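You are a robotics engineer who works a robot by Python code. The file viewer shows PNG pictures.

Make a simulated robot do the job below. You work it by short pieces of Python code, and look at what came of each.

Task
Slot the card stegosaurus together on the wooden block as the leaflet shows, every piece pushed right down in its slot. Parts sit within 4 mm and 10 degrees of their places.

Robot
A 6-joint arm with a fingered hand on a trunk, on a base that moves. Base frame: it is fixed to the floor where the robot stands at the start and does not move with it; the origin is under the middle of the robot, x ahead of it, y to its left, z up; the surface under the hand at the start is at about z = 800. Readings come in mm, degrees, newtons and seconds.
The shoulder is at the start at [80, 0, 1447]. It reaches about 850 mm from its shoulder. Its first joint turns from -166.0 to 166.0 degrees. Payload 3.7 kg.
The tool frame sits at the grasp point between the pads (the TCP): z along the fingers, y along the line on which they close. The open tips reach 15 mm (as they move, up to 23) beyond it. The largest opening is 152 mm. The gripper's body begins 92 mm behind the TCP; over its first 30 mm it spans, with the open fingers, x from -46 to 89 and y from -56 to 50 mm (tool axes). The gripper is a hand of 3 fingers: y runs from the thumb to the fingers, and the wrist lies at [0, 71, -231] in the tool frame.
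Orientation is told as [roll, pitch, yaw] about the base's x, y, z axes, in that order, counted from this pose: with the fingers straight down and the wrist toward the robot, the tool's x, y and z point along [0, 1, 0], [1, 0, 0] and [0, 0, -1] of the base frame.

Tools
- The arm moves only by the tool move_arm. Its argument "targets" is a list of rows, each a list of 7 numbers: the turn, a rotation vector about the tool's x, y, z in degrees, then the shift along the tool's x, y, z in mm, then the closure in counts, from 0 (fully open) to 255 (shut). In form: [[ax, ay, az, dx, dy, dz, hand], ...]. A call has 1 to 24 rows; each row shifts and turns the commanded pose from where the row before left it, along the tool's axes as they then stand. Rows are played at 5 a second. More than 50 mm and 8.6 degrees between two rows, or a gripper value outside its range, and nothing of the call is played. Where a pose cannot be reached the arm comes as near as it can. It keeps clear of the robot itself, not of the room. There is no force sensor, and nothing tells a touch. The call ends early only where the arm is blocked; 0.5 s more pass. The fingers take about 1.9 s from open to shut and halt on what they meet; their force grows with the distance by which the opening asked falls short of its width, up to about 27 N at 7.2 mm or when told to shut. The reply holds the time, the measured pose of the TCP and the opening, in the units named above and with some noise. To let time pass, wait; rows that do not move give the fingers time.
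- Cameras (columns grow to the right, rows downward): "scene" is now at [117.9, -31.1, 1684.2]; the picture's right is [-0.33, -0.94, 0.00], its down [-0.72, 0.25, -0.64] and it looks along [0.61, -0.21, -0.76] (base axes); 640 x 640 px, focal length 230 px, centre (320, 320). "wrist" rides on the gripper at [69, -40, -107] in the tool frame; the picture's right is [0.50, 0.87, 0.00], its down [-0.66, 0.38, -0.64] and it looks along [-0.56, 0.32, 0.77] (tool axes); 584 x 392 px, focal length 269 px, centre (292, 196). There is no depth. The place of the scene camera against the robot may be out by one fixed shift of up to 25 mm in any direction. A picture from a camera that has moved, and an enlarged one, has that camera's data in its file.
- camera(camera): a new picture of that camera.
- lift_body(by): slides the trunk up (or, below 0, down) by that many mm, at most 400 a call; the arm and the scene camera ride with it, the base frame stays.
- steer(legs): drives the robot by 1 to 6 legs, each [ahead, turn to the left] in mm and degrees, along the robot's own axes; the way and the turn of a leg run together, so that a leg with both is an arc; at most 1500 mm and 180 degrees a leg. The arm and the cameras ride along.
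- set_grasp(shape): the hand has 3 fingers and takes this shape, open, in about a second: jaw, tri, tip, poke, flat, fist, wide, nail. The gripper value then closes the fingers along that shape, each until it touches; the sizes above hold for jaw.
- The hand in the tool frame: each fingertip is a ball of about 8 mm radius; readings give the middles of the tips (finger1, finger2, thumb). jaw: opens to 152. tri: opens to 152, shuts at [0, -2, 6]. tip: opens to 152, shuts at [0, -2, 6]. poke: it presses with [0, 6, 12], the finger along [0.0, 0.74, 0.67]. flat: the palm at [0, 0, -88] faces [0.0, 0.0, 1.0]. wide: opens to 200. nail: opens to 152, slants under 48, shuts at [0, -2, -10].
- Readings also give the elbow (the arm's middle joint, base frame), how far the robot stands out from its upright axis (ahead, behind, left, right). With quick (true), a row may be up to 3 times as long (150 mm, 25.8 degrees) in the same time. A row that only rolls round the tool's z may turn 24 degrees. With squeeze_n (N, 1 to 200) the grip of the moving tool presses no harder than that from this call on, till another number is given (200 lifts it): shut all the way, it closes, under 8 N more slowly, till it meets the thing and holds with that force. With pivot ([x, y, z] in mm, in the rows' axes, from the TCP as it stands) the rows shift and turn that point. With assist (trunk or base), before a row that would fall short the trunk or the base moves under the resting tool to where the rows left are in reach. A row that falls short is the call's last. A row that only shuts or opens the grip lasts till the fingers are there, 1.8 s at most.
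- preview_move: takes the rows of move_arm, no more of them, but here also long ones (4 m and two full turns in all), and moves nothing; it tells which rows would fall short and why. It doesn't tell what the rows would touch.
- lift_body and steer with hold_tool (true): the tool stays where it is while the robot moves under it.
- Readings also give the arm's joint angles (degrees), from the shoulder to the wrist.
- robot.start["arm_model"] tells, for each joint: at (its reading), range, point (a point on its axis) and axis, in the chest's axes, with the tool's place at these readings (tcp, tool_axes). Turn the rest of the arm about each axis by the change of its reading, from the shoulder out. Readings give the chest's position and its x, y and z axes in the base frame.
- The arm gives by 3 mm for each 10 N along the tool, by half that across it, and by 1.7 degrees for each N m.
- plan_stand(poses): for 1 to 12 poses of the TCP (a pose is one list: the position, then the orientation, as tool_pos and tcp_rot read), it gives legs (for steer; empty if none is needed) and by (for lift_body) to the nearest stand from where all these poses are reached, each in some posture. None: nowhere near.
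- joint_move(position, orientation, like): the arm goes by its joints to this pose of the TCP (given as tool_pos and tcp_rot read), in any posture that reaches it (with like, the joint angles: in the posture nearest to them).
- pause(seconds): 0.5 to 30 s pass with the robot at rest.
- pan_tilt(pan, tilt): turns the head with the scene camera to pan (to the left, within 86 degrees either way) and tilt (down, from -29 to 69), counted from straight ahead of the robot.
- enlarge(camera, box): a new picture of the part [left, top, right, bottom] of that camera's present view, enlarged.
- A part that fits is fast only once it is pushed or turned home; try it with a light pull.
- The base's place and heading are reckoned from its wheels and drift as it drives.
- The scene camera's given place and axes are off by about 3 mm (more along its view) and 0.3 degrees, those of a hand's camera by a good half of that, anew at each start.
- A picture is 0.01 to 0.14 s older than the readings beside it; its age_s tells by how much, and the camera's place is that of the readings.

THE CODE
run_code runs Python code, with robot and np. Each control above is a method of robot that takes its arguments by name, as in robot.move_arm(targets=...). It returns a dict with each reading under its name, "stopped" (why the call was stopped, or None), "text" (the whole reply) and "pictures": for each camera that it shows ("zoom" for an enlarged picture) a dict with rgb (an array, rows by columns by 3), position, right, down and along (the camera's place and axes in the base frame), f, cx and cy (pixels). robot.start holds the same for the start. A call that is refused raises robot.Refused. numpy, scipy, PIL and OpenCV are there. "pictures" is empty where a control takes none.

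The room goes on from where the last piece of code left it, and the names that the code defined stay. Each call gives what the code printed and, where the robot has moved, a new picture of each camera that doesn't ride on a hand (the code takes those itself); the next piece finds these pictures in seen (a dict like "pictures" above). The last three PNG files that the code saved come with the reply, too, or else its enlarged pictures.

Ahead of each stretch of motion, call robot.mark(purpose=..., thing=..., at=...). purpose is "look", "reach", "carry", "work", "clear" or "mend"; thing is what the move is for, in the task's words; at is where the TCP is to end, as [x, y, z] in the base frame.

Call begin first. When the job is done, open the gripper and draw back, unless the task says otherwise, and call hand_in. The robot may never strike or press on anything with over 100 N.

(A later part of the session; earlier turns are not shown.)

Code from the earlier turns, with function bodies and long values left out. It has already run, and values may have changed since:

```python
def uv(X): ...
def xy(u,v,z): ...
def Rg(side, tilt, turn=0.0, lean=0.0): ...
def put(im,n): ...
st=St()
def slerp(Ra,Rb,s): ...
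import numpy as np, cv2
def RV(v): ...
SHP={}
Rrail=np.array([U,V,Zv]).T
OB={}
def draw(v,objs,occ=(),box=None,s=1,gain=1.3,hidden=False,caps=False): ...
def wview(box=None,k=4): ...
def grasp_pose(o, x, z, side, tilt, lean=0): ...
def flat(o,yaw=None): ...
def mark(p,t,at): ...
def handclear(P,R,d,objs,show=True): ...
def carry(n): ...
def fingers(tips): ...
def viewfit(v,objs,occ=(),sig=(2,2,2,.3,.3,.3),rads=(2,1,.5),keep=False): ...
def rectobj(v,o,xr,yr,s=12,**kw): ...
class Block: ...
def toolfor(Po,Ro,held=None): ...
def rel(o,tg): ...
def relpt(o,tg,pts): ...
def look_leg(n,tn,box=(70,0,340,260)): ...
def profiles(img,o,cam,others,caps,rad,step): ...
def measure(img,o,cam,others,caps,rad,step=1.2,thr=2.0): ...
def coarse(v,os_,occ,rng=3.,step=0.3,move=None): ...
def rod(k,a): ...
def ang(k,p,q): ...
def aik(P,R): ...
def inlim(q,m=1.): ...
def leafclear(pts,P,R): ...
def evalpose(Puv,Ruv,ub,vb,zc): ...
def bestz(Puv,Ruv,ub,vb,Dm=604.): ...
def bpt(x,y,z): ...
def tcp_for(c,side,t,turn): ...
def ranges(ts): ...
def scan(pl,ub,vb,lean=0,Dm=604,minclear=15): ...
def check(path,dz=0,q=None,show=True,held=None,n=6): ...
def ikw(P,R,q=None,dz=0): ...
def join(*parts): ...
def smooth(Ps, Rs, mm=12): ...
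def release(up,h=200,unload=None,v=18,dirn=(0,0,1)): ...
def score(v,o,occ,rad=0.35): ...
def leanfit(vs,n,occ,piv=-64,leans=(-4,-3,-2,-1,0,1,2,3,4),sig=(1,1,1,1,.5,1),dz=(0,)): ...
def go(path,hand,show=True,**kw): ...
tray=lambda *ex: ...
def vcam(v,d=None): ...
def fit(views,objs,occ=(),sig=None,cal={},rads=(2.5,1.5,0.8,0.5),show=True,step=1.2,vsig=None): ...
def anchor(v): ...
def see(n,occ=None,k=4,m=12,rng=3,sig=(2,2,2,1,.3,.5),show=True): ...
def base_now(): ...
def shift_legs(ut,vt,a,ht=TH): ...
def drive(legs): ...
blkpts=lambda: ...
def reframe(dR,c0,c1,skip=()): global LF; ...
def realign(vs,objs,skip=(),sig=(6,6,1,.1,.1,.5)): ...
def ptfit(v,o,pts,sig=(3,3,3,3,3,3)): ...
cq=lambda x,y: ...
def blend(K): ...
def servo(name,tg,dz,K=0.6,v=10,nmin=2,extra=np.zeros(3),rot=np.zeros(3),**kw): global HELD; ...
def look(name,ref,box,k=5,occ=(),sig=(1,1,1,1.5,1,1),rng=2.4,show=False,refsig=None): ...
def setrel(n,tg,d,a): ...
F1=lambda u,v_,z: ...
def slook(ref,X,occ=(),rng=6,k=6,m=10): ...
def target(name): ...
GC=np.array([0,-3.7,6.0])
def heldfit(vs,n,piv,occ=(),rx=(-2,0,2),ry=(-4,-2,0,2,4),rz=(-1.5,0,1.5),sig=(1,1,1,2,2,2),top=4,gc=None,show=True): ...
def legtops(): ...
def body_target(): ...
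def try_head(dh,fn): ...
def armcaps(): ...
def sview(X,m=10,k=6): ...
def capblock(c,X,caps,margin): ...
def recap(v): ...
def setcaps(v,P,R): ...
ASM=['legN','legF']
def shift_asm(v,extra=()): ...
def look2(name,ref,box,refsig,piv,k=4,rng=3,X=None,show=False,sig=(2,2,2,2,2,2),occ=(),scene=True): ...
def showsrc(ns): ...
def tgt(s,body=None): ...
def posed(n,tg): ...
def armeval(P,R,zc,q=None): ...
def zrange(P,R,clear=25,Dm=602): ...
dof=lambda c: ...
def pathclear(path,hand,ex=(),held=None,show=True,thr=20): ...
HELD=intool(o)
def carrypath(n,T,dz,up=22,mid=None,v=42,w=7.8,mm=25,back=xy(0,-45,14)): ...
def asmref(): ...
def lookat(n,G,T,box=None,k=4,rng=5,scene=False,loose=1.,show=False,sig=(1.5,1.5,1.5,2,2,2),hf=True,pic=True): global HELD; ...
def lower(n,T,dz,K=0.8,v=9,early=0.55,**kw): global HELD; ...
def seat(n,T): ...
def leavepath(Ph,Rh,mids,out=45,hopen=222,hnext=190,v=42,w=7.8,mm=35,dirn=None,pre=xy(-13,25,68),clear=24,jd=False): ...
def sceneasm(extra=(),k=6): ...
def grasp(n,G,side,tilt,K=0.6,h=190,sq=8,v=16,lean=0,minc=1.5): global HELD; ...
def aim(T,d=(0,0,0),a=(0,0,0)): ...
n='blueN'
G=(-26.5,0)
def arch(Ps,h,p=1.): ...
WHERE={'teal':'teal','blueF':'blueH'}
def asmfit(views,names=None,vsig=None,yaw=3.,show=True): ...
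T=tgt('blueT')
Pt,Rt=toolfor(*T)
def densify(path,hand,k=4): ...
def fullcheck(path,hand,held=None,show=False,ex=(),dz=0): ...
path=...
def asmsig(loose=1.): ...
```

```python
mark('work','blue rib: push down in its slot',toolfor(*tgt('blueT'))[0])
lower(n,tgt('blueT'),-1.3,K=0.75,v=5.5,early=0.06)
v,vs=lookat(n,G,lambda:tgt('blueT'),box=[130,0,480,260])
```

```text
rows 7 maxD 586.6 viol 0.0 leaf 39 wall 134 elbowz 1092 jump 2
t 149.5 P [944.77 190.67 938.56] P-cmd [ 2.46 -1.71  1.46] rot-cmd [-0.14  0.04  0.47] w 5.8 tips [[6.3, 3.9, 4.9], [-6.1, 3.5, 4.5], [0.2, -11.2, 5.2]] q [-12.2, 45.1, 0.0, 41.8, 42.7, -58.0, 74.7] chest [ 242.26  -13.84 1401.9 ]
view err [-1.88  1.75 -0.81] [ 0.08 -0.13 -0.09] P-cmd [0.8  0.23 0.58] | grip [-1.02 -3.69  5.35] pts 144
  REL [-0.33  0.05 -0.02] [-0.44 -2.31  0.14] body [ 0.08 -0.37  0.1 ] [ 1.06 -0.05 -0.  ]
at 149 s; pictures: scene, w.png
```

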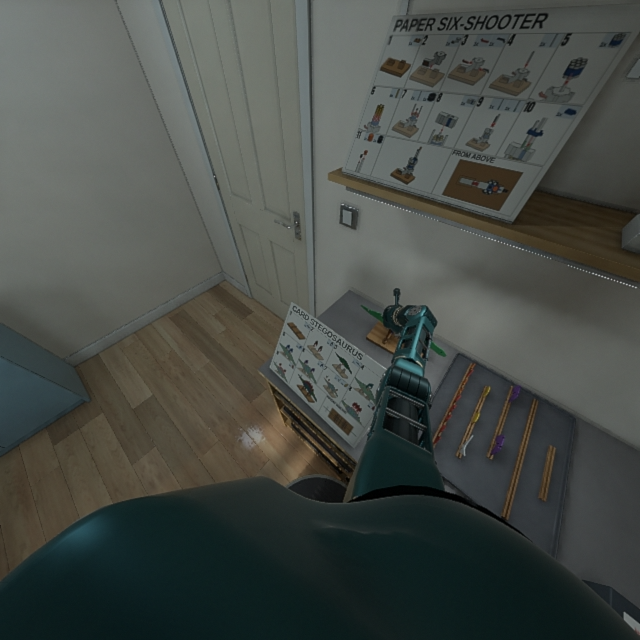

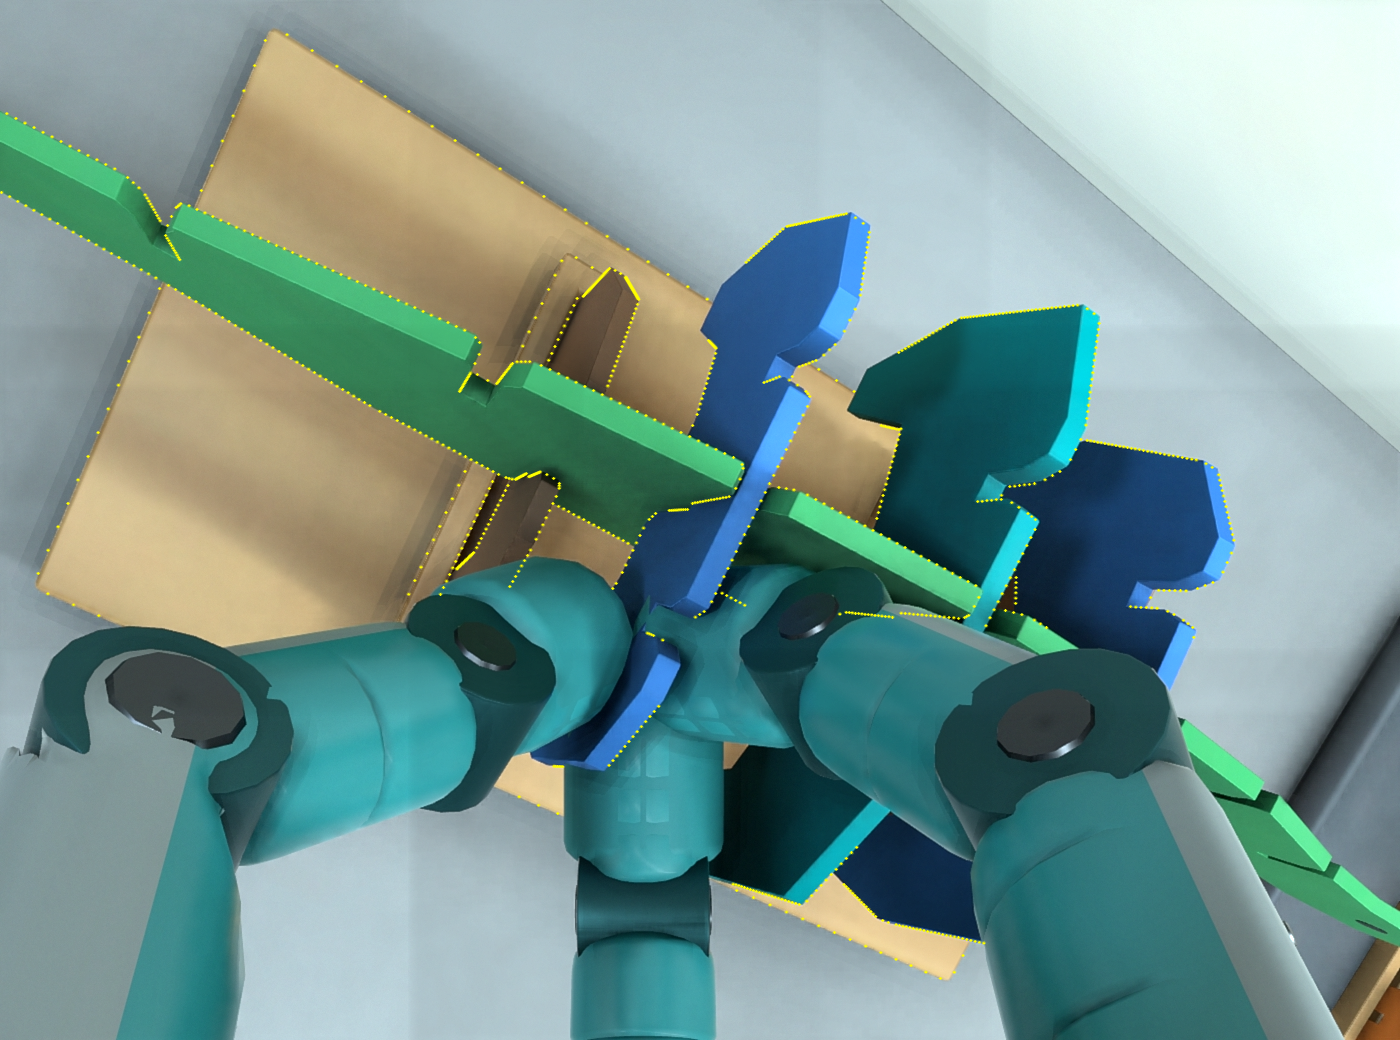

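```python
def inside(shape,x,z): return -float(shape.sdf3(np.array([[x,0,z]]))[0])
def margin(shape,x,z): return cv2.pointPolygonTest(shape.p.astype(np.float32),(float(x),float(z)),True)
def contacts(G,tilt): c,s=np.cos(np.radians(tilt))*7.3,np.sin(np.radians(tilt))*7.3;return [(G[0]-c,G[1]-s),(G[0],G[1]),(G[0]+c,G[1]+s)]
WHERE['blueN']='blueT';ASM.append('blueN')
oo={k:OB[k] for k in ASM}
T=tgt('purT')
for tilt in (31,34):
  for G in ((-22,-1),(-23,-3),(-24,-5),(-24,-8),(-23,0),(-21,2)):
    R2=T[1]@Rrail.T@Rg(-1,tilt);P2=T[0]+T[1]@[G[0],0,G[1]]-R2@GC;Pg,Rg_=grasp_pose(flat(OB['purN']),*G,-1,tilt)
    print(tilt,G,[round(margin(SHP['purple'],*c),1) for c in contacts(G,tilt)],np.round(armeval(P2,R2,1402)[:3]) if armeval(P2,R2,1402) else None,np.round(armeval(Pg,Rg_,1402)[:2]) if armeval(Pg,Rg_,1402) else None,handclear(P2,R2,9,oo),handclear(P2,R2,dof(228),oo))
```

```text
31 (-22, -1) [3.6, 7.3, 2.2] [602.  27.  54.] [599.  30.] {'blueN': (1.9, 12), 'body': (2.6, 12), 'legF': (13.0, 30)} {'body': (-1.4, 9), 'blueN': (0.0, 11), 'legF': (12.2, 30)}
31 (-23, -3) [3.1, 8.3, 4.2] [602.  27.  52.] [599.  30.] {'blueN': (1.4, 13), 'body': (3.2, 12), 'legF': (11.7, 30)} {'body': (-0.7, 11), 'blueN': (-0.5, 12), 'legF': (10.8, 30)}
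31 (-24, -5) [2.6, 7.8, 6.2] [602.  27.  51.] [600.  29.] {'blueN': (0.8, 13), 'body': (3.9, 13), 'legF': (10.3, 30)} {'blueN': (-1.2, 12), 'body': (0.2, 12), 'legF': (9.4, 30)}
31 (-24, -8) [3.4, 8.5, 9.2] [603.  25.  51.] [602.  27.] {'blueN': (-0.3, 14), 'body': (3.5, 14), 'legF': (7.5, 30)} {'blueN': (-2.1, 13), 'body': (0.0, 13), 'legF': (6.5, 30)}
31 (-23, 0) [2.4, 7.2, 1.2] [600.  29.  52.] [598.  29.] {'blueN': (2.3, 12), 'body': (3.7, 11), 'legF': (14.5, 30)} {'body': (-0.4, 9), 'blueN': (0.4, 11), 'legF': (13.8, 30)}
31 (-21, 2) [3.8, 4.4, -0.5] [601.  28.  55.] [598.  29.] {'body': (2.0, 11), 'blueN': (3.0, 11), 'legF': (15.4, 30)} {'body': (-2.2, 9), 'blueN': (1.1, 9), 'legF': (14.6, 30)}
34 (-22, -1) [3.9, 7.3, 1.9] [596.  34.  38.] [597.  30.] {'blueN': (2.2, 12), 'body': (4.0, 11), 'legF': (12.6, 30)} {'body': (-0.1, 9), 'blueN': (0.2, 11), 'legF': (11.4, 30)}
34 (-23, -3) [3.4, 8.3, 3.9] [596.  34.  37.] [597.  30.] {'blueN': (1.9, 12), 'body': (4.8, 12), 'legF': (11.2, 30)} {'blueN': (-0.2, 11), 'body': (0.9, 11), 'legF': (10.0, 30)}
34 (-24, -5) [2.9, 7.8, 5.9] [596.  34.  35.] [598.  30.] {'blueN': (1.2, 13), 'body': (5.7, 12), 'legF': (9.9, 30)} {'blueN': (-1.0, 12), 'body': (1.9, 11), 'legF': (8.6, 30)}
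34 (-24, -8) [3.7, 8.5, 8.9] [597.  32.  35.] [600.  29.] {'blueN': (0.5, 13), 'body': (5.5, 13), 'legF': (7.0, 30)} {'blueN': (-1.9, 13), 'body': (1.8, 12), 'legF': (5.8, 30)}
34 (-23, 0) [2.7, 7.2, 0.9] [594.  35.  38.] [596.  29.] {'blueN': (2.9, 12), 'body': (5.1, 11), 'legF': (14.1, 30)} {'blueN': (0.6, 11), 'body': (0.9, 9), 'legF': (13.0, 30)}
34 (-21, 2) [4.1, 4.4, -0.7] [595.  34.  40.] [595.  29.] {'blueN': (3.2, 11), 'body': (3.3, 9), 'legF': (14.9, 30)} {'body': (-0.9, 8), 'blueN': (1.2, 9), 'legF': (13.8, 30)}
at 149 s; pictures: none, as the robot has not moved
```

```python
n='purN';G=(-23,-1);SIDE,TILT=-1,33
Pg,Rg_=grasp_pose(flat(OB[n]),*G,SIDE,TILT);Ph=Pg+xy(-10,0,42)
path,hs=leavepath(Ph,Rg_,[(xy(915,-10,1010),slerp(st.Rc,Rg_,.5))],out=48,hopen=226,dirn=xy(-.3,0,1),pre=xy(0,30,50))
rep,b,_=fullcheck(path,hs,show=True);print(hs,[uv(p[0]).round().tolist() for p in path[:5]])
```

```text
u v z  D viol leaf wall elbowz | joints
   [942, 192, 937, 587, 0, 39, 134, 1096, -13, 44, 44, 42, -58, 76]
   [931, 185, 975, 559, 0, 45, 145, 1078, -12, 40, 60, 38, -68, 84]
   [923, 110, 994, 531, 0, 57, 154, 1062, -4, 36, 72, 40, -78, 83]
   [918, 32, 1004, 519, 0, 92, 158, 1057, 5, 34, 76, 43, -85, 79]
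   [896, -43, 999, 510, 0, 129, 175, 1048, 14, 32, 80, 47, -91, 74]
   [857, -109, 977, 503, 0, 148, 217, 1033, 24, 28, 82, 49, -96, 67]
   [819, -175, 955, 508, 0, 191, 259, 1026, 33, 26, 81, 51, -100, 58]
   [788, -238, 921, 535, 0, 238, 291, 1030, 42, 27, 70, 51, -101, 45]
   [787, -260, 887, 566, 0, 249, 292, 1042, 44, 31, 56, 49, -96, 36]
   [787, -260, 887, 566, 0, 249, 292, 1042, 44, 31, 56, 49, -96, 36]
  rows 17 maxD 586.7 viol 0.0 leaf 39 wall 134 elbowz 1026 jump 10
  hand {'teal': (1.2, 0, 9), 'blueN': (2.6, 0, 30), 'body': (3.0, 0, 9)} | piece 
[226, 226, 190, 190, 190, 190, 190, 190, 190, 190, 190, 190, 190, 190, 190, 190, 190] [[942.0, 192.0, 937.0], [939.0, 192.0, 950.0], [931.0, 185.0, 975.0], [926.0, 150.0, 989.0], [923.0, 110.0, 994.0]]
at 149 s; pictures: none, as the robot has not moved
```

```python
path,hs=leavepath(Ph,Rg_,[(xy(915,-10,1015),slerp(st.Rc,Rg_,.5))],out=60,hopen=226,dirn=xy(-.3,0,1),pre=xy(0,30,50))
p,h=densify(path,hs);print(pathclear(p[12:],h[12:],show=False)[0])
mark('clear','blue rib',path[2][0]);r=go(path[:1],hs[:1])
mark('reach','purple rib',Pg);r=go(path[1:],hs[1:])
v=see(n,rng=5)
put(draw(v,[OB[n]],tray(),gain=1.5),'w.png')
def scenecheck(box=(150,430,150,560),z=2):
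    vs=sceneasm();asmfit([vs]);a,b,c,d=box
    put(cv2.resize(np.vstack([draw(vs,[],gain=1.6)[a:b,c:d],draw(vs,list(asmref().values()),gain=1.6)[a:b,c:d]]),None,fx=z,fy=z,interpolation=cv2.INTER_CUBIC),'s.png');return vs
vs=scenecheck()
```

```text
{}
t 150.6 P [945.01 189.99 936.72] P-cmd [ 2.69 -2.4  -0.38] rot-cmd [-0.07  0.07  0.34] w 16.8 tips [[12.4, 6.0, 4.8], [-12.9, 6.6, 4.4], [0.6, -16.8, 6.4]] q [-12.2, 45.1, 0.0, 41.6, 42.8, -57.9, 74.6] chest [ 242.55  -13.78 1401.9 ]
t 155.0 P [ 789.52 -261.19  888.98] P-cmd [ 2.41 -1.28  2.32] rot-cmd [-0.02 -0.1   0.09] w 38.3 tips [[23.6, 13.9, 6.2], [-23.5, 14.1, 5.8], [-0.1, -27.0, 6.7]] q [44.4, 31.9, 0.0, 55.5, 49.3, -96.2, 35.9] chest [ 242.6   -13.98 1401.9 ]
purN [ 823.79 -256.24  839.62] rot [-0.28 -0.2   0.01] sd [0.09 0.07 0.31 0.1  0.17 0.08] [(0, 161, 171)]
scene shift at objects [-2.22  3.38  1.49]
body [-0.07 -0.6   0.1 ] [-0.27 -0.05  0.07]
teal [ 0.45  0.37 -0.98] [-0.03  1.13 -0.59]
blueF [ 0.46 -0.17  0.08] [-0.13  1.26  3.49]
blueN [ 0.38  0.29 -0.75] [ 0.1  -0.39 -0.72]
at 155 s; pictures: scene, w.png, s.png
```

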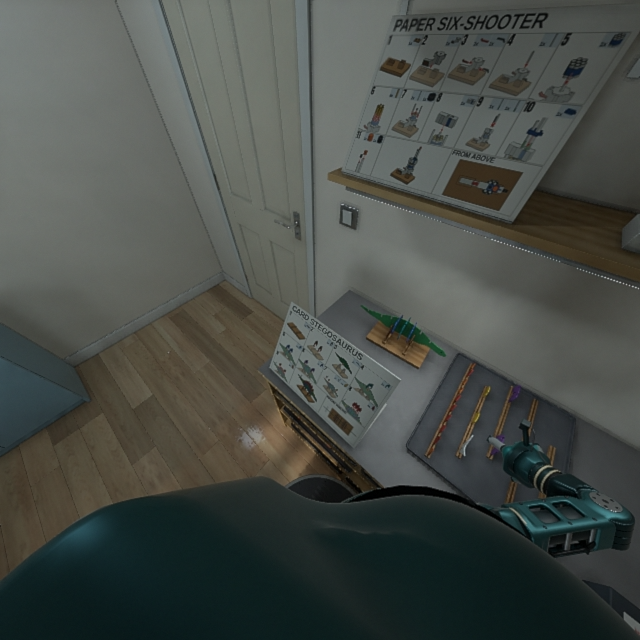

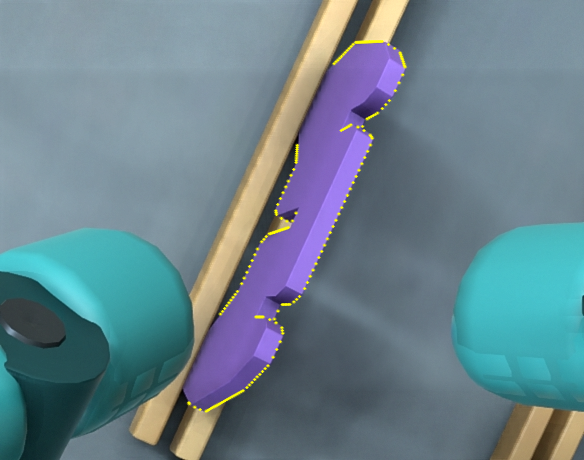

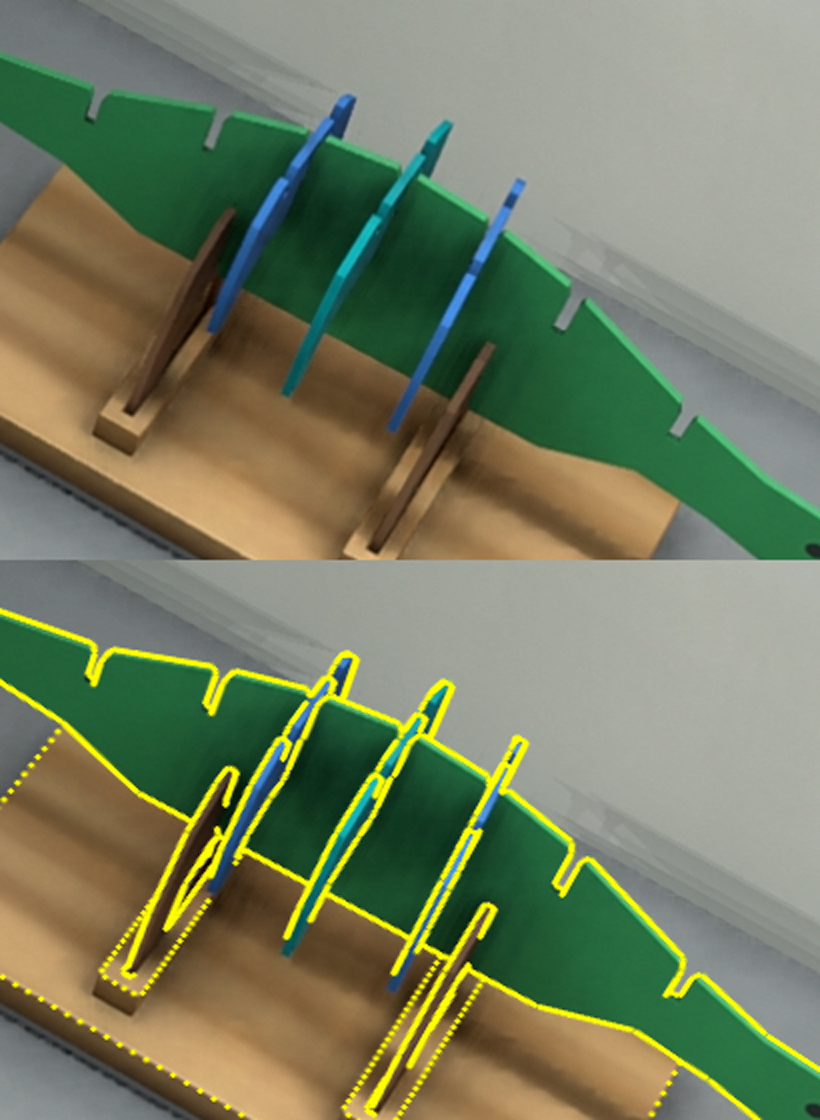

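```python
def tidy():
    b=OB['body'];T0=target('body');d,a=rel(b,T0);b.P=T0[0]+T0[1]@[d[0],d[1],0.1];b.R=T0[1]@RV([a[0],0,a[2]])
    for k in WHERE:
        if k in ASM:
            T_=tgt(WHERE[k]);d,a=rel(OB[k],T_);OB[k].P=T_[0]+T_[1]@np.r_[np.clip(d[:2],-.3,.3),0];OB[k].R=T_[1]@RV([np.clip(a[0],-1,1)*.7,np.clip(a[1],-1,1)*.5,a[2]])
tidy()
v=grasp(n,G,SIDE,TILT,K=0.8)
o=OB[n];T=tgt('purT');Pt,Rt=toolfor(*T)
path=carrypath(n,T,50,mid=[(xy(925,-30,1015),slerp(st.Rc,Rt,.6)),(xy(943,130,1028),Rt)],mm=35,up=26,back=xy(0,-15,40))
fullcheck(path,255,n,show=True);print([uv(p[0]).round().tolist() for p in path[:4]],[uv(p[0]).round().tolist() for p in path[-5:]])
```

```text
rows 5 maxD 596.6 viol 0.0 leaf 249 wall 283 elbowz 1043 jump 7
  hand {'purN': (7.9, 4, 0), 'floor': (15.1, 4, 0)} | piece 
landed [-1.11 -1.47 -0.54]
t 158.0 P [ 796.18 -261.41  843.23] P-cmd [ 0.58 -2.49  1.44] rot-cmd [0.05 0.03 0.16] w 3.0 tips [[7.1, 4.4, 5.2], [-7.8, 4.0, 4.8], [-0.5, -11.9, 4.9]] q [43.7, 38.3, 0.0, 32.8, 49.3, -85.1, 24.1] chest [ 242.71  -14.05 1401.9 ]
scores [7.16, 7.16, 7.15] grip in tool [ 0.39 -3.9   5.6 ] turned [ 0.68 -0.04  0.63]
[ 822.53 -257.25  839.85] [ 0.4  -0.24  0.63]
   u v z  D viol leaf wall elbowz | joints
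   [796, -259, 855, 588, 0, 251, 255, 1057, 44, 35, 42, 49, -89, 29]
   [812, -229, 909, 553, 0, 232, 238, 1039, 39, 30, 63, 50, -96, 43]
   [849, -165, 943, 531, 0, 190, 202, 1036, 30, 29, 72, 50, -95, 55]
   [885, -101, 977, 521, 0, 154, 166, 1044, 21, 31, 76, 49, -92, 65]
   [919, -36, 1010, 522, 0, 128, 131, 1061, 13, 35, 75, 46, -89, 73]
   [933, 42, 1021, 523, 0, 90, 118, 1067, 3, 37, 75, 42, -84, 80]
   [942, 122, 1026, 532, 0, 66, 109, 1077, -6, 39, 72, 38, -78, 85]
   [943, 201, 1011, 553, 0, 61, 108, 1088, -14, 42, 63, 35, -69, 88]
   [943, 222, 977, 572, 0, 52, 108, 1092, -17, 43, 53, 36, -60, 85]
   [943, 222, 977, 572, 0, 52, 108, 1092, -17, 43, 53, 36, -60, 85]
  rows 17 maxD 588.4 viol 0.0 leaf 52 wall 108 elbowz 1036 jump 11
  hand {} | piece {'body': (8.3, 67), 'blueN': (16.6, 61)}
[[796.0, -259.0, 855.0], [798.0, -255.0, 883.0], [812.0, -229.0, 909.0], [831.0, -197.0, 926.0]] [[942.0, 122.0, 1026.0], [943.0, 163.0, 1023.0], [943.0, 201.0, 1011.0], [943.0, 218.0, 989.0], [943.0, 222.0, 977.0]]
at 158 s; pictures: scene, w.png
```

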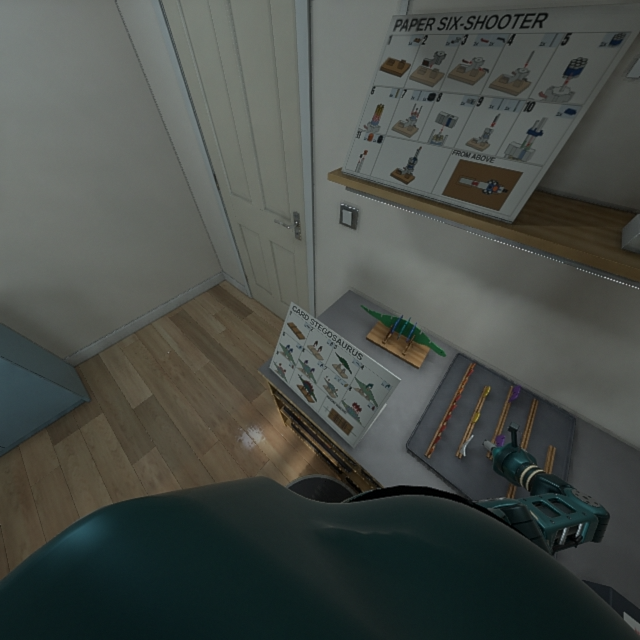

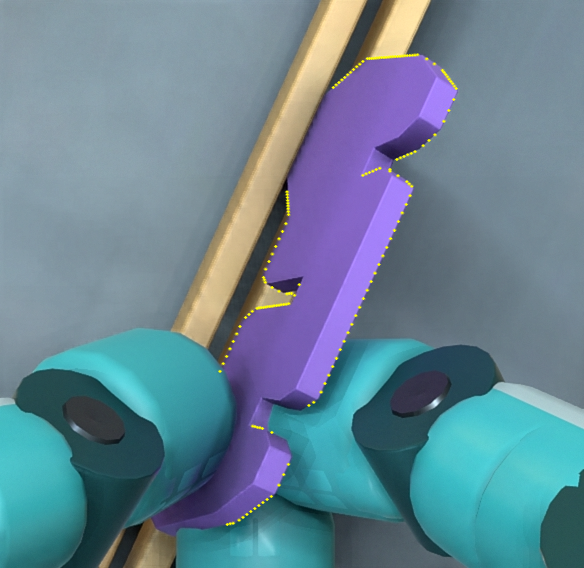

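```python
mark('carry','purple rib',Pt)
r=go(path,255);carry(n)
v,vs=lookat(n,G,lambda:tgt('purT'),box=[130,0,480,260])
```

```text
t 162.1 P [944.36 219.7  976.06] P-cmd [ 1.42 -2.74 -0.52] rot-cmd [-0.08 -0.1  -0.09] w 2.8 tips [[6.1, 4.2, 5.5], [-6.0, 3.7, 5.0], [0.6, -10.3, 6.2]] q [-16.2, 43.5, 0.0, 52.0, 36.2, -59.8, 83.9] chest [ 242.51  -13.58 1401.9 ]
view err [-0.65  2.41 -1.58] [-0.04  0.18  0.01] P-cmd [ 0.37 -0.42 -2.08] | grip [ 0.51 -3.76  5.02] pts 127
  REL [ 0.23 -1.06 48.55] [-2.19 -0.39 -1.5 ] body [-0.14 -0.47  0.11] [-0.1  -0.01  0.06]
at 162 s; pictures: scene, w.png
```

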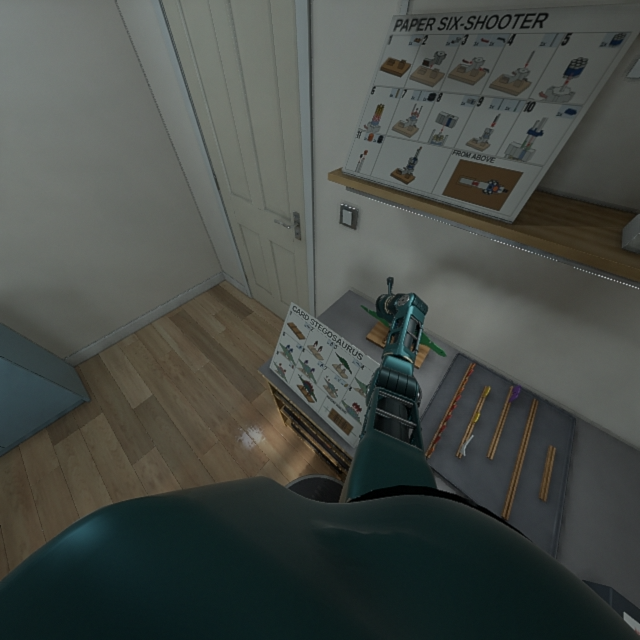

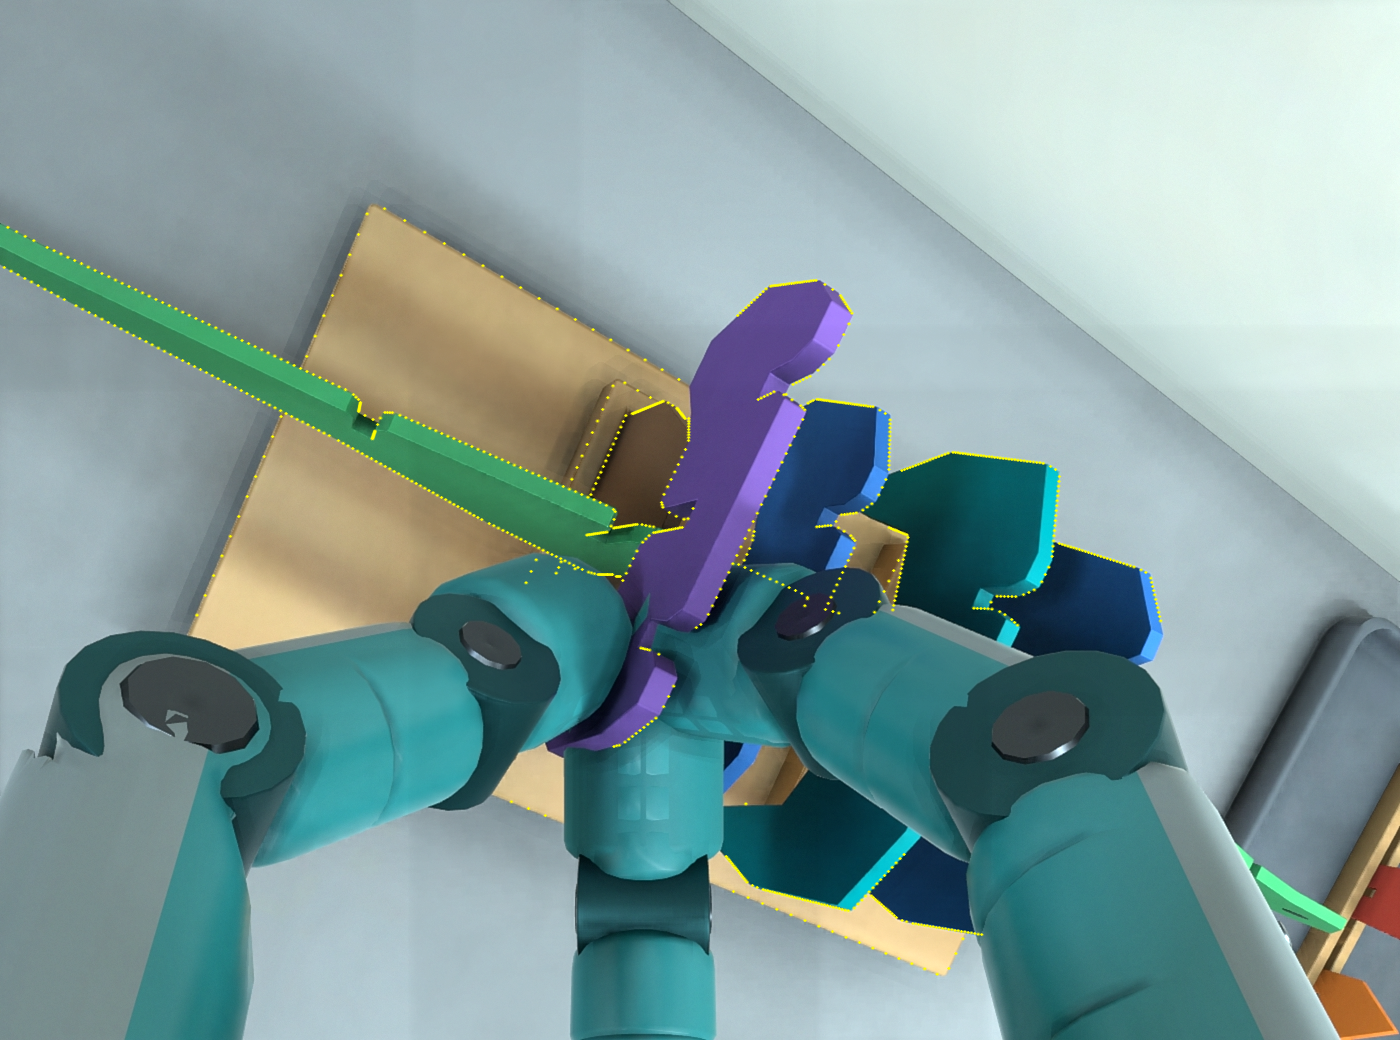

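```python
A_=lambda:aim(tgt('purT'),(0,0,0),(-0.9,0,-0.3))
P2,R2=toolfor(*A_());oo={k:OB[k] for k in ASM}
print(np.round(armeval(P2-[0,0,1.3],R2,st.chest[2])[:3]),handclear(P2,R2,8,oo),handclear(P2,R2,dof(228),oo))
lower(n,A_(),25.5,K=0.6,early=0.4)
v,vs=lookat(n,G,lambda:tgt('purT'),box=[130,0,480,260])
```

```text
[597.  33.  38.] {'blueN': (1.8, 13), 'body': (4.3, 12), 'legF': (12.1, 30)} {'blueN': (-0.6, 12), 'body': (-0.2, 11), 'legF': (10.6, 30)}
  rows 5 maxD 584.3 viol 0.0 leaf 44 wall 135 elbowz 1093 jump 2
t 163.9 P [943.8  222.26 951.82] P-cmd [ 0.63 -0.61  0.26] rot-cmd [-0.33  0.12  0.17] w 1.8 tips [[6.1, 4.2, 5.5], [-6.4, 4.1, 6.1], [0.6, -10.3, 6.2]] q [-15.6, 44.9, 0.0, 44.3, 40.6, -56.5, 77.8] chest [ 242.73  -13.64 1401.9 ]
view err [-0.36  1.07 -0.49] [-0.05  0.17  0.02] P-cmd [-0.09  0.35 -0.2 ] | grip [ 0.42 -3.66  5.45] pts 120
  REL [ 0.07  0.71 25.19] [-1.21 -0.82 -0.16] body [-0.13 -0.45  0.1 ] [-0.12 -0.01  0.05]
at 164 s; pictures: scene, w.png
```

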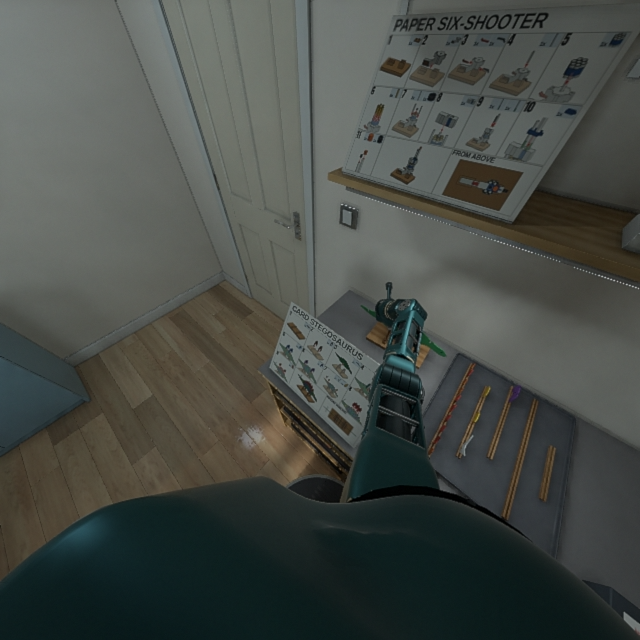

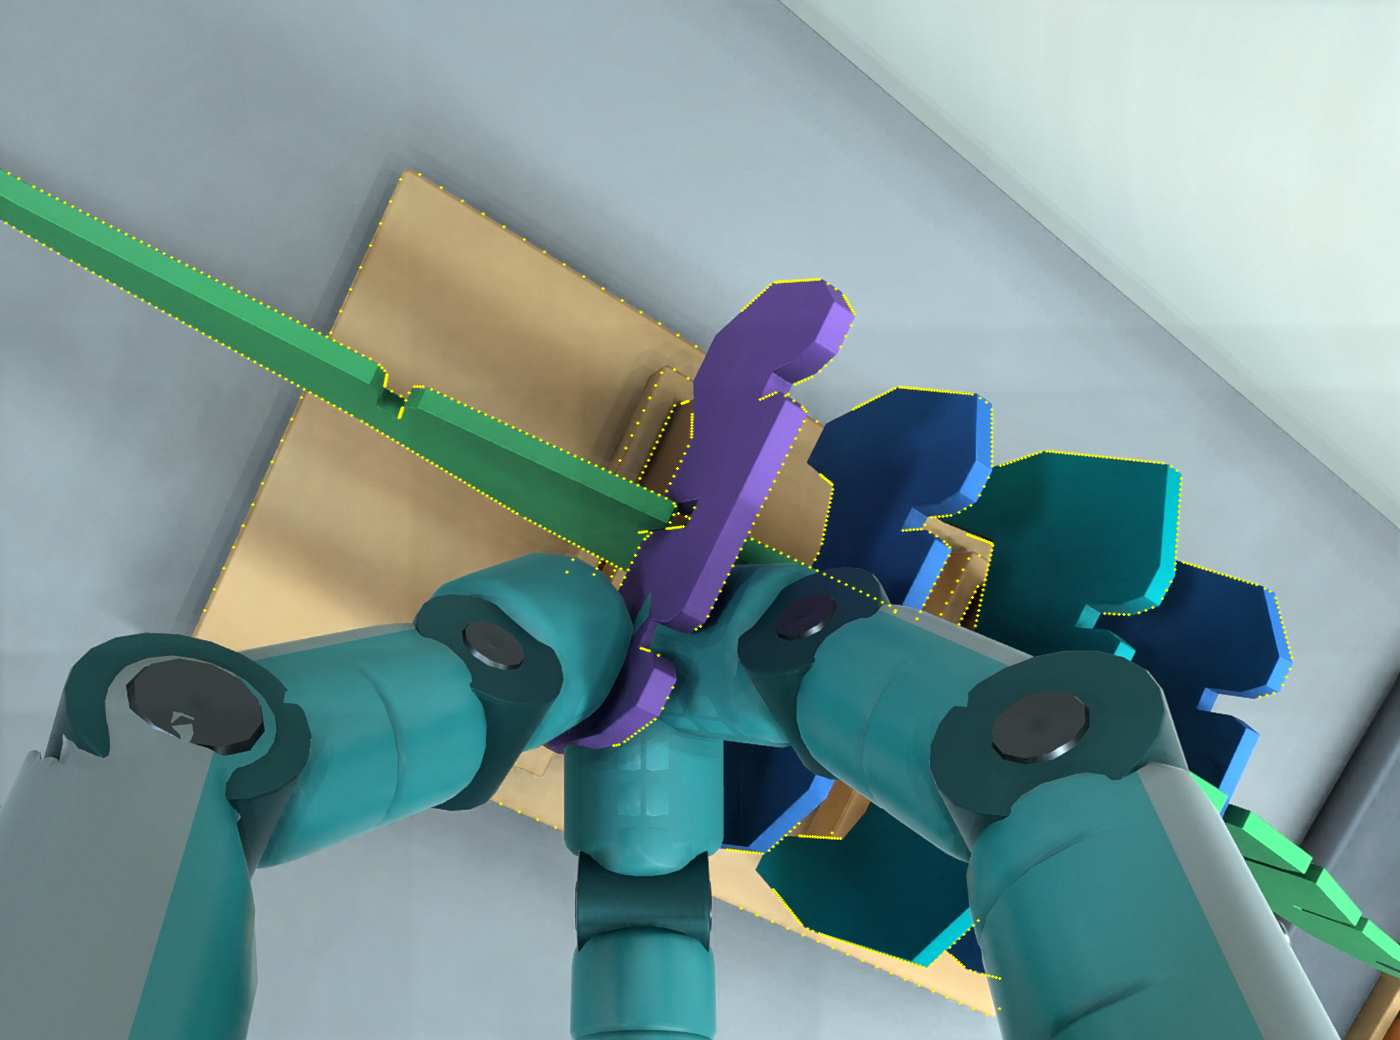

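```python
mark('work','purple rib: push down in its slot',toolfor(*tgt('purT'))[0])
lower(n,aim(tgt('purT'),(-0.2,0.1,0),(-0.9,0,-0.3)),-0.8,K=0.5,v=5.5,early=0.06)
v,vs=lookat(n,G,lambda:tgt('purT'),box=[130,0,480,260])
for k in WHERE: print(k,*rel(OB[k],tgt(WHERE[k])))
```

```text
rows 7 maxD 597.9 viol 0.0 leaf 42 wall 134 elbowz 1101 jump 2
t 165.6 P [944.58 221.08 930.54] P-cmd [ 1.65 -1.58  4.82] rot-cmd [ 0.2  -0.57  0.21] w 3.4 tips [[6.0, 3.5, 4.9], [-6.0, 3.9, 5.1], [0.6, -10.3, 6.2]] q [-15.4, 47.7, 0.0, 33.9, 44.8, -51.3, 71.4] chest [ 238.59  -13.9  1402.2 ]
view err [-0.44  1.51 -0.17] [ 0.26  0.37 -0.14] P-cmd [0.3  0.51 4.48] | grip [-0.06 -4.08  3.59] pts 51
  REL [-1.05  1.93  6.91] [-1.54 -2.53  0.44] body [-0.68 -1.7   0.11] [-2.08 -0.01  0.21]
teal [-0.44  0.48 -0.01] [-1.4   0.19 -0.14]
blueF [0.09 0.34 0.01] [-0.54  1.43  3.84]
blueN [-0.32  1.04 -0.04] [-2.26 -0.11 -0.24]
at 166 s; pictures: scene, w.png
```

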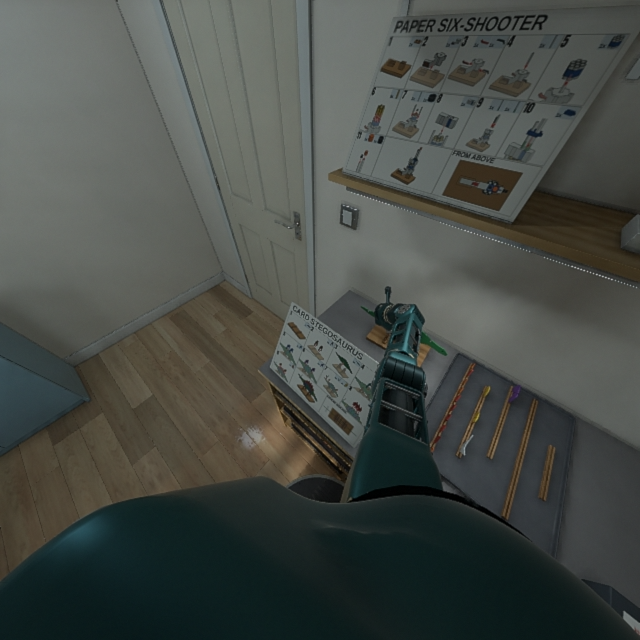

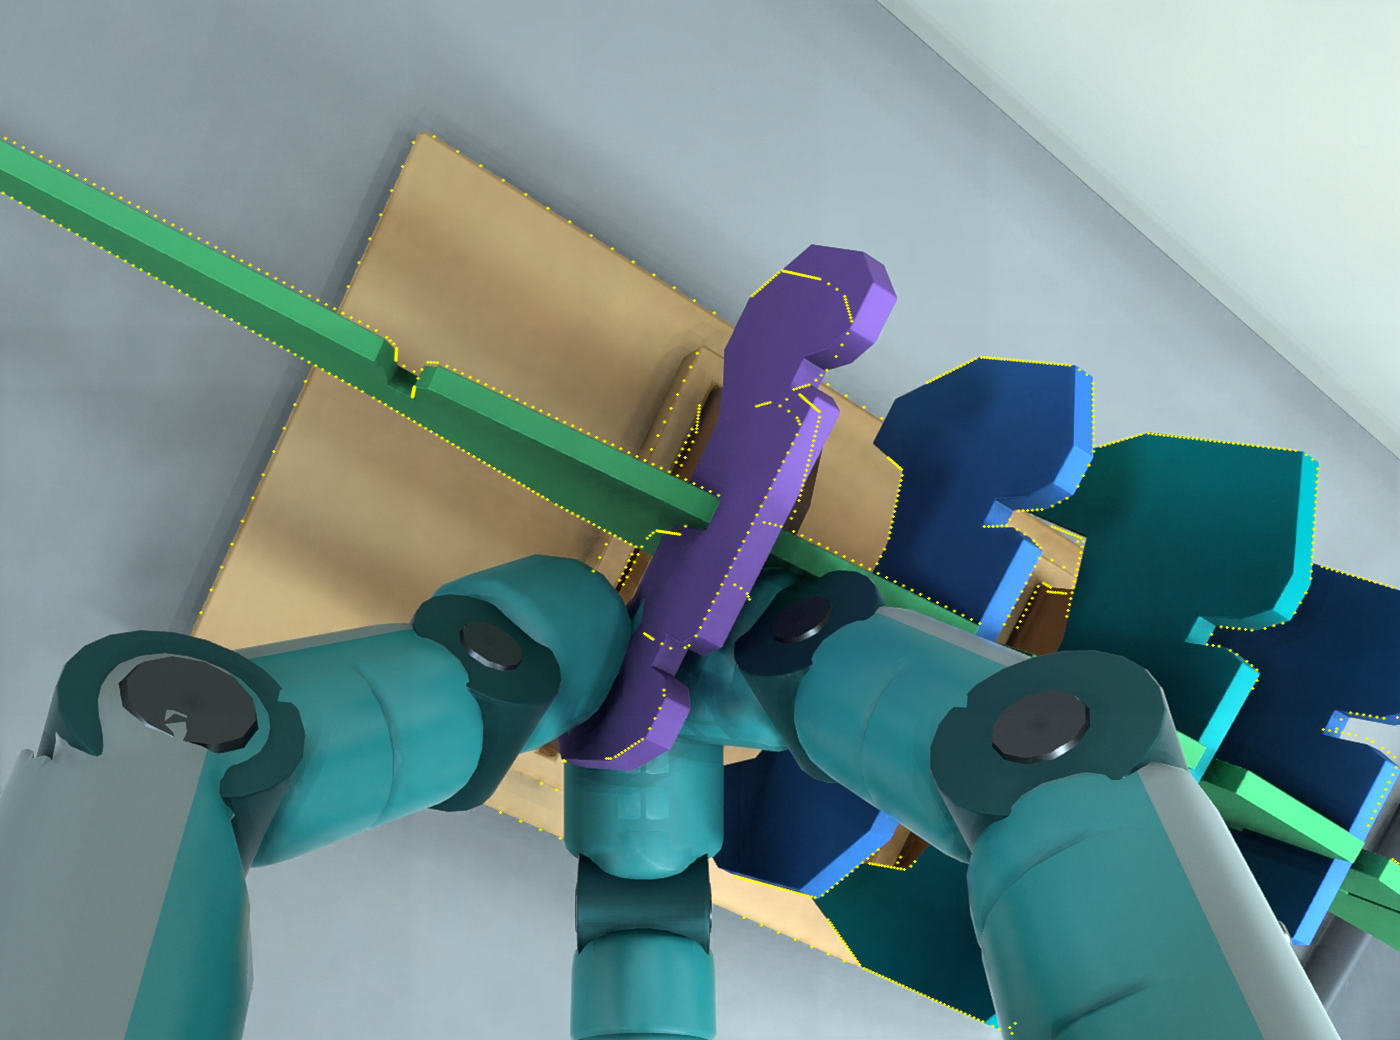

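```python
print(st.r['text'])
o=OB[n];allo=list(asmref().values());v=wview([200,30,420,220],6);v['e']=v0e=np.zeros(6)
ref=asmref();P0={k_:x.P.copy() for k_,x in ref.items()};d=coarse(v,list(ref.values()),allo+[o],4,0.4)
for k_,x in ref.items(): x.P=P0[k_]
v['e']=np.r_[-d,0,0,0]
T=tgt('purT');c=[]
for dz in np.arange(6,24,1.5):
    for ry in np.arange(-16,5,2.):
        for dx in (-1.5,0,1.5):
            for dy in (-1.5,0,1.5):
                o.P=T[0]+T[1]@[dx,dy,dz];o.R=T[1]@RV([-1,ry,0]);c.append((score(v,o,allo,0.9),dx,dy,dz,ry))
c.sort(reverse=True);print(np.round(c[:5],1))
res_=[]
for s,dx,dy,dz,ry in c[:5]:
    o.P=T[0]+T[1]@[dx,dy,dz];o.R=T[1]@RV([-1,ry,0]);fit([v],{n:o},allo,{'*':[2,2,3,3,3,3]},rads=(1.5,1,.6,.4),show=False);res_.append((score(v,o,allo),o.P.copy(),o.R.copy()));print(res_[-1][0],*rel(o,T))
o.P,o.R=max(res_,key=lambda x:x[0])[1:]
put(draw(v,[o]+allo,gain=1.6),'w.png');put(draw(v,[],gain=2),'w0.png')
```

```text
t: 165.6
tool_pos: [970.0, 21.0, 932.8]
tcp_rot: [32.0, 1.0, -97.7]
width: 3.4
shape: jaw
fingertips: [[6.0, 3.5, 4.9], [-6.0, 3.9, 5.1], [0.6, -10.3, 6.2]]
joint angles: [-15.4, 47.7, 0.0, 33.9, 44.8, -51.3, 71.4]
elbow: [586.0, -56.0, 1199.0]
joints allow a turn about the tool's z of: [50.0, -10.0]
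trunk travel left (down, up): [-762.0, 78.0]
robot x, y, heading: [237.4, -61.6, -10.7]
stands out: [734.0, 268.0, 304.0, 304.0]
chest position: [230.6, -62.8, 1402.2]
chest axes: [[0.9824, -0.1866, 0.0021], [0.1866, 0.9824, 0.0001], [-0.0021, 0.0003, 1.0]]
head pan, tilt: [40.0, 50.1]
[[ 6.1  0.   1.5 15.  -2. ]
 [ 6.1  0.   1.5 15.  -4. ]
 [ 5.7  0.   1.5 13.5 -4. ]
 [ 5.5  1.5  1.5 12.  -4. ]
 [ 5.5  0.   1.5 15.  -6. ]]
6.560230292321428 [-0.98  2.7  17.82] [-1.58 -3.22  0.74]
6.560323460428072 [-0.98  2.7  17.82] [-1.58 -3.23  0.74]
6.559904513182032 [-0.98  2.7  17.81] [-1.58 -3.23  0.74]
5.499053463813556 [-0.1   2.12 15.78] [-1.21 -3.14  0.76]
6.558806532248848 [-0.98  2.7  17.82] [-1.58 -3.23  0.74]
at 166 s; pictures: w.png, w0.png
```

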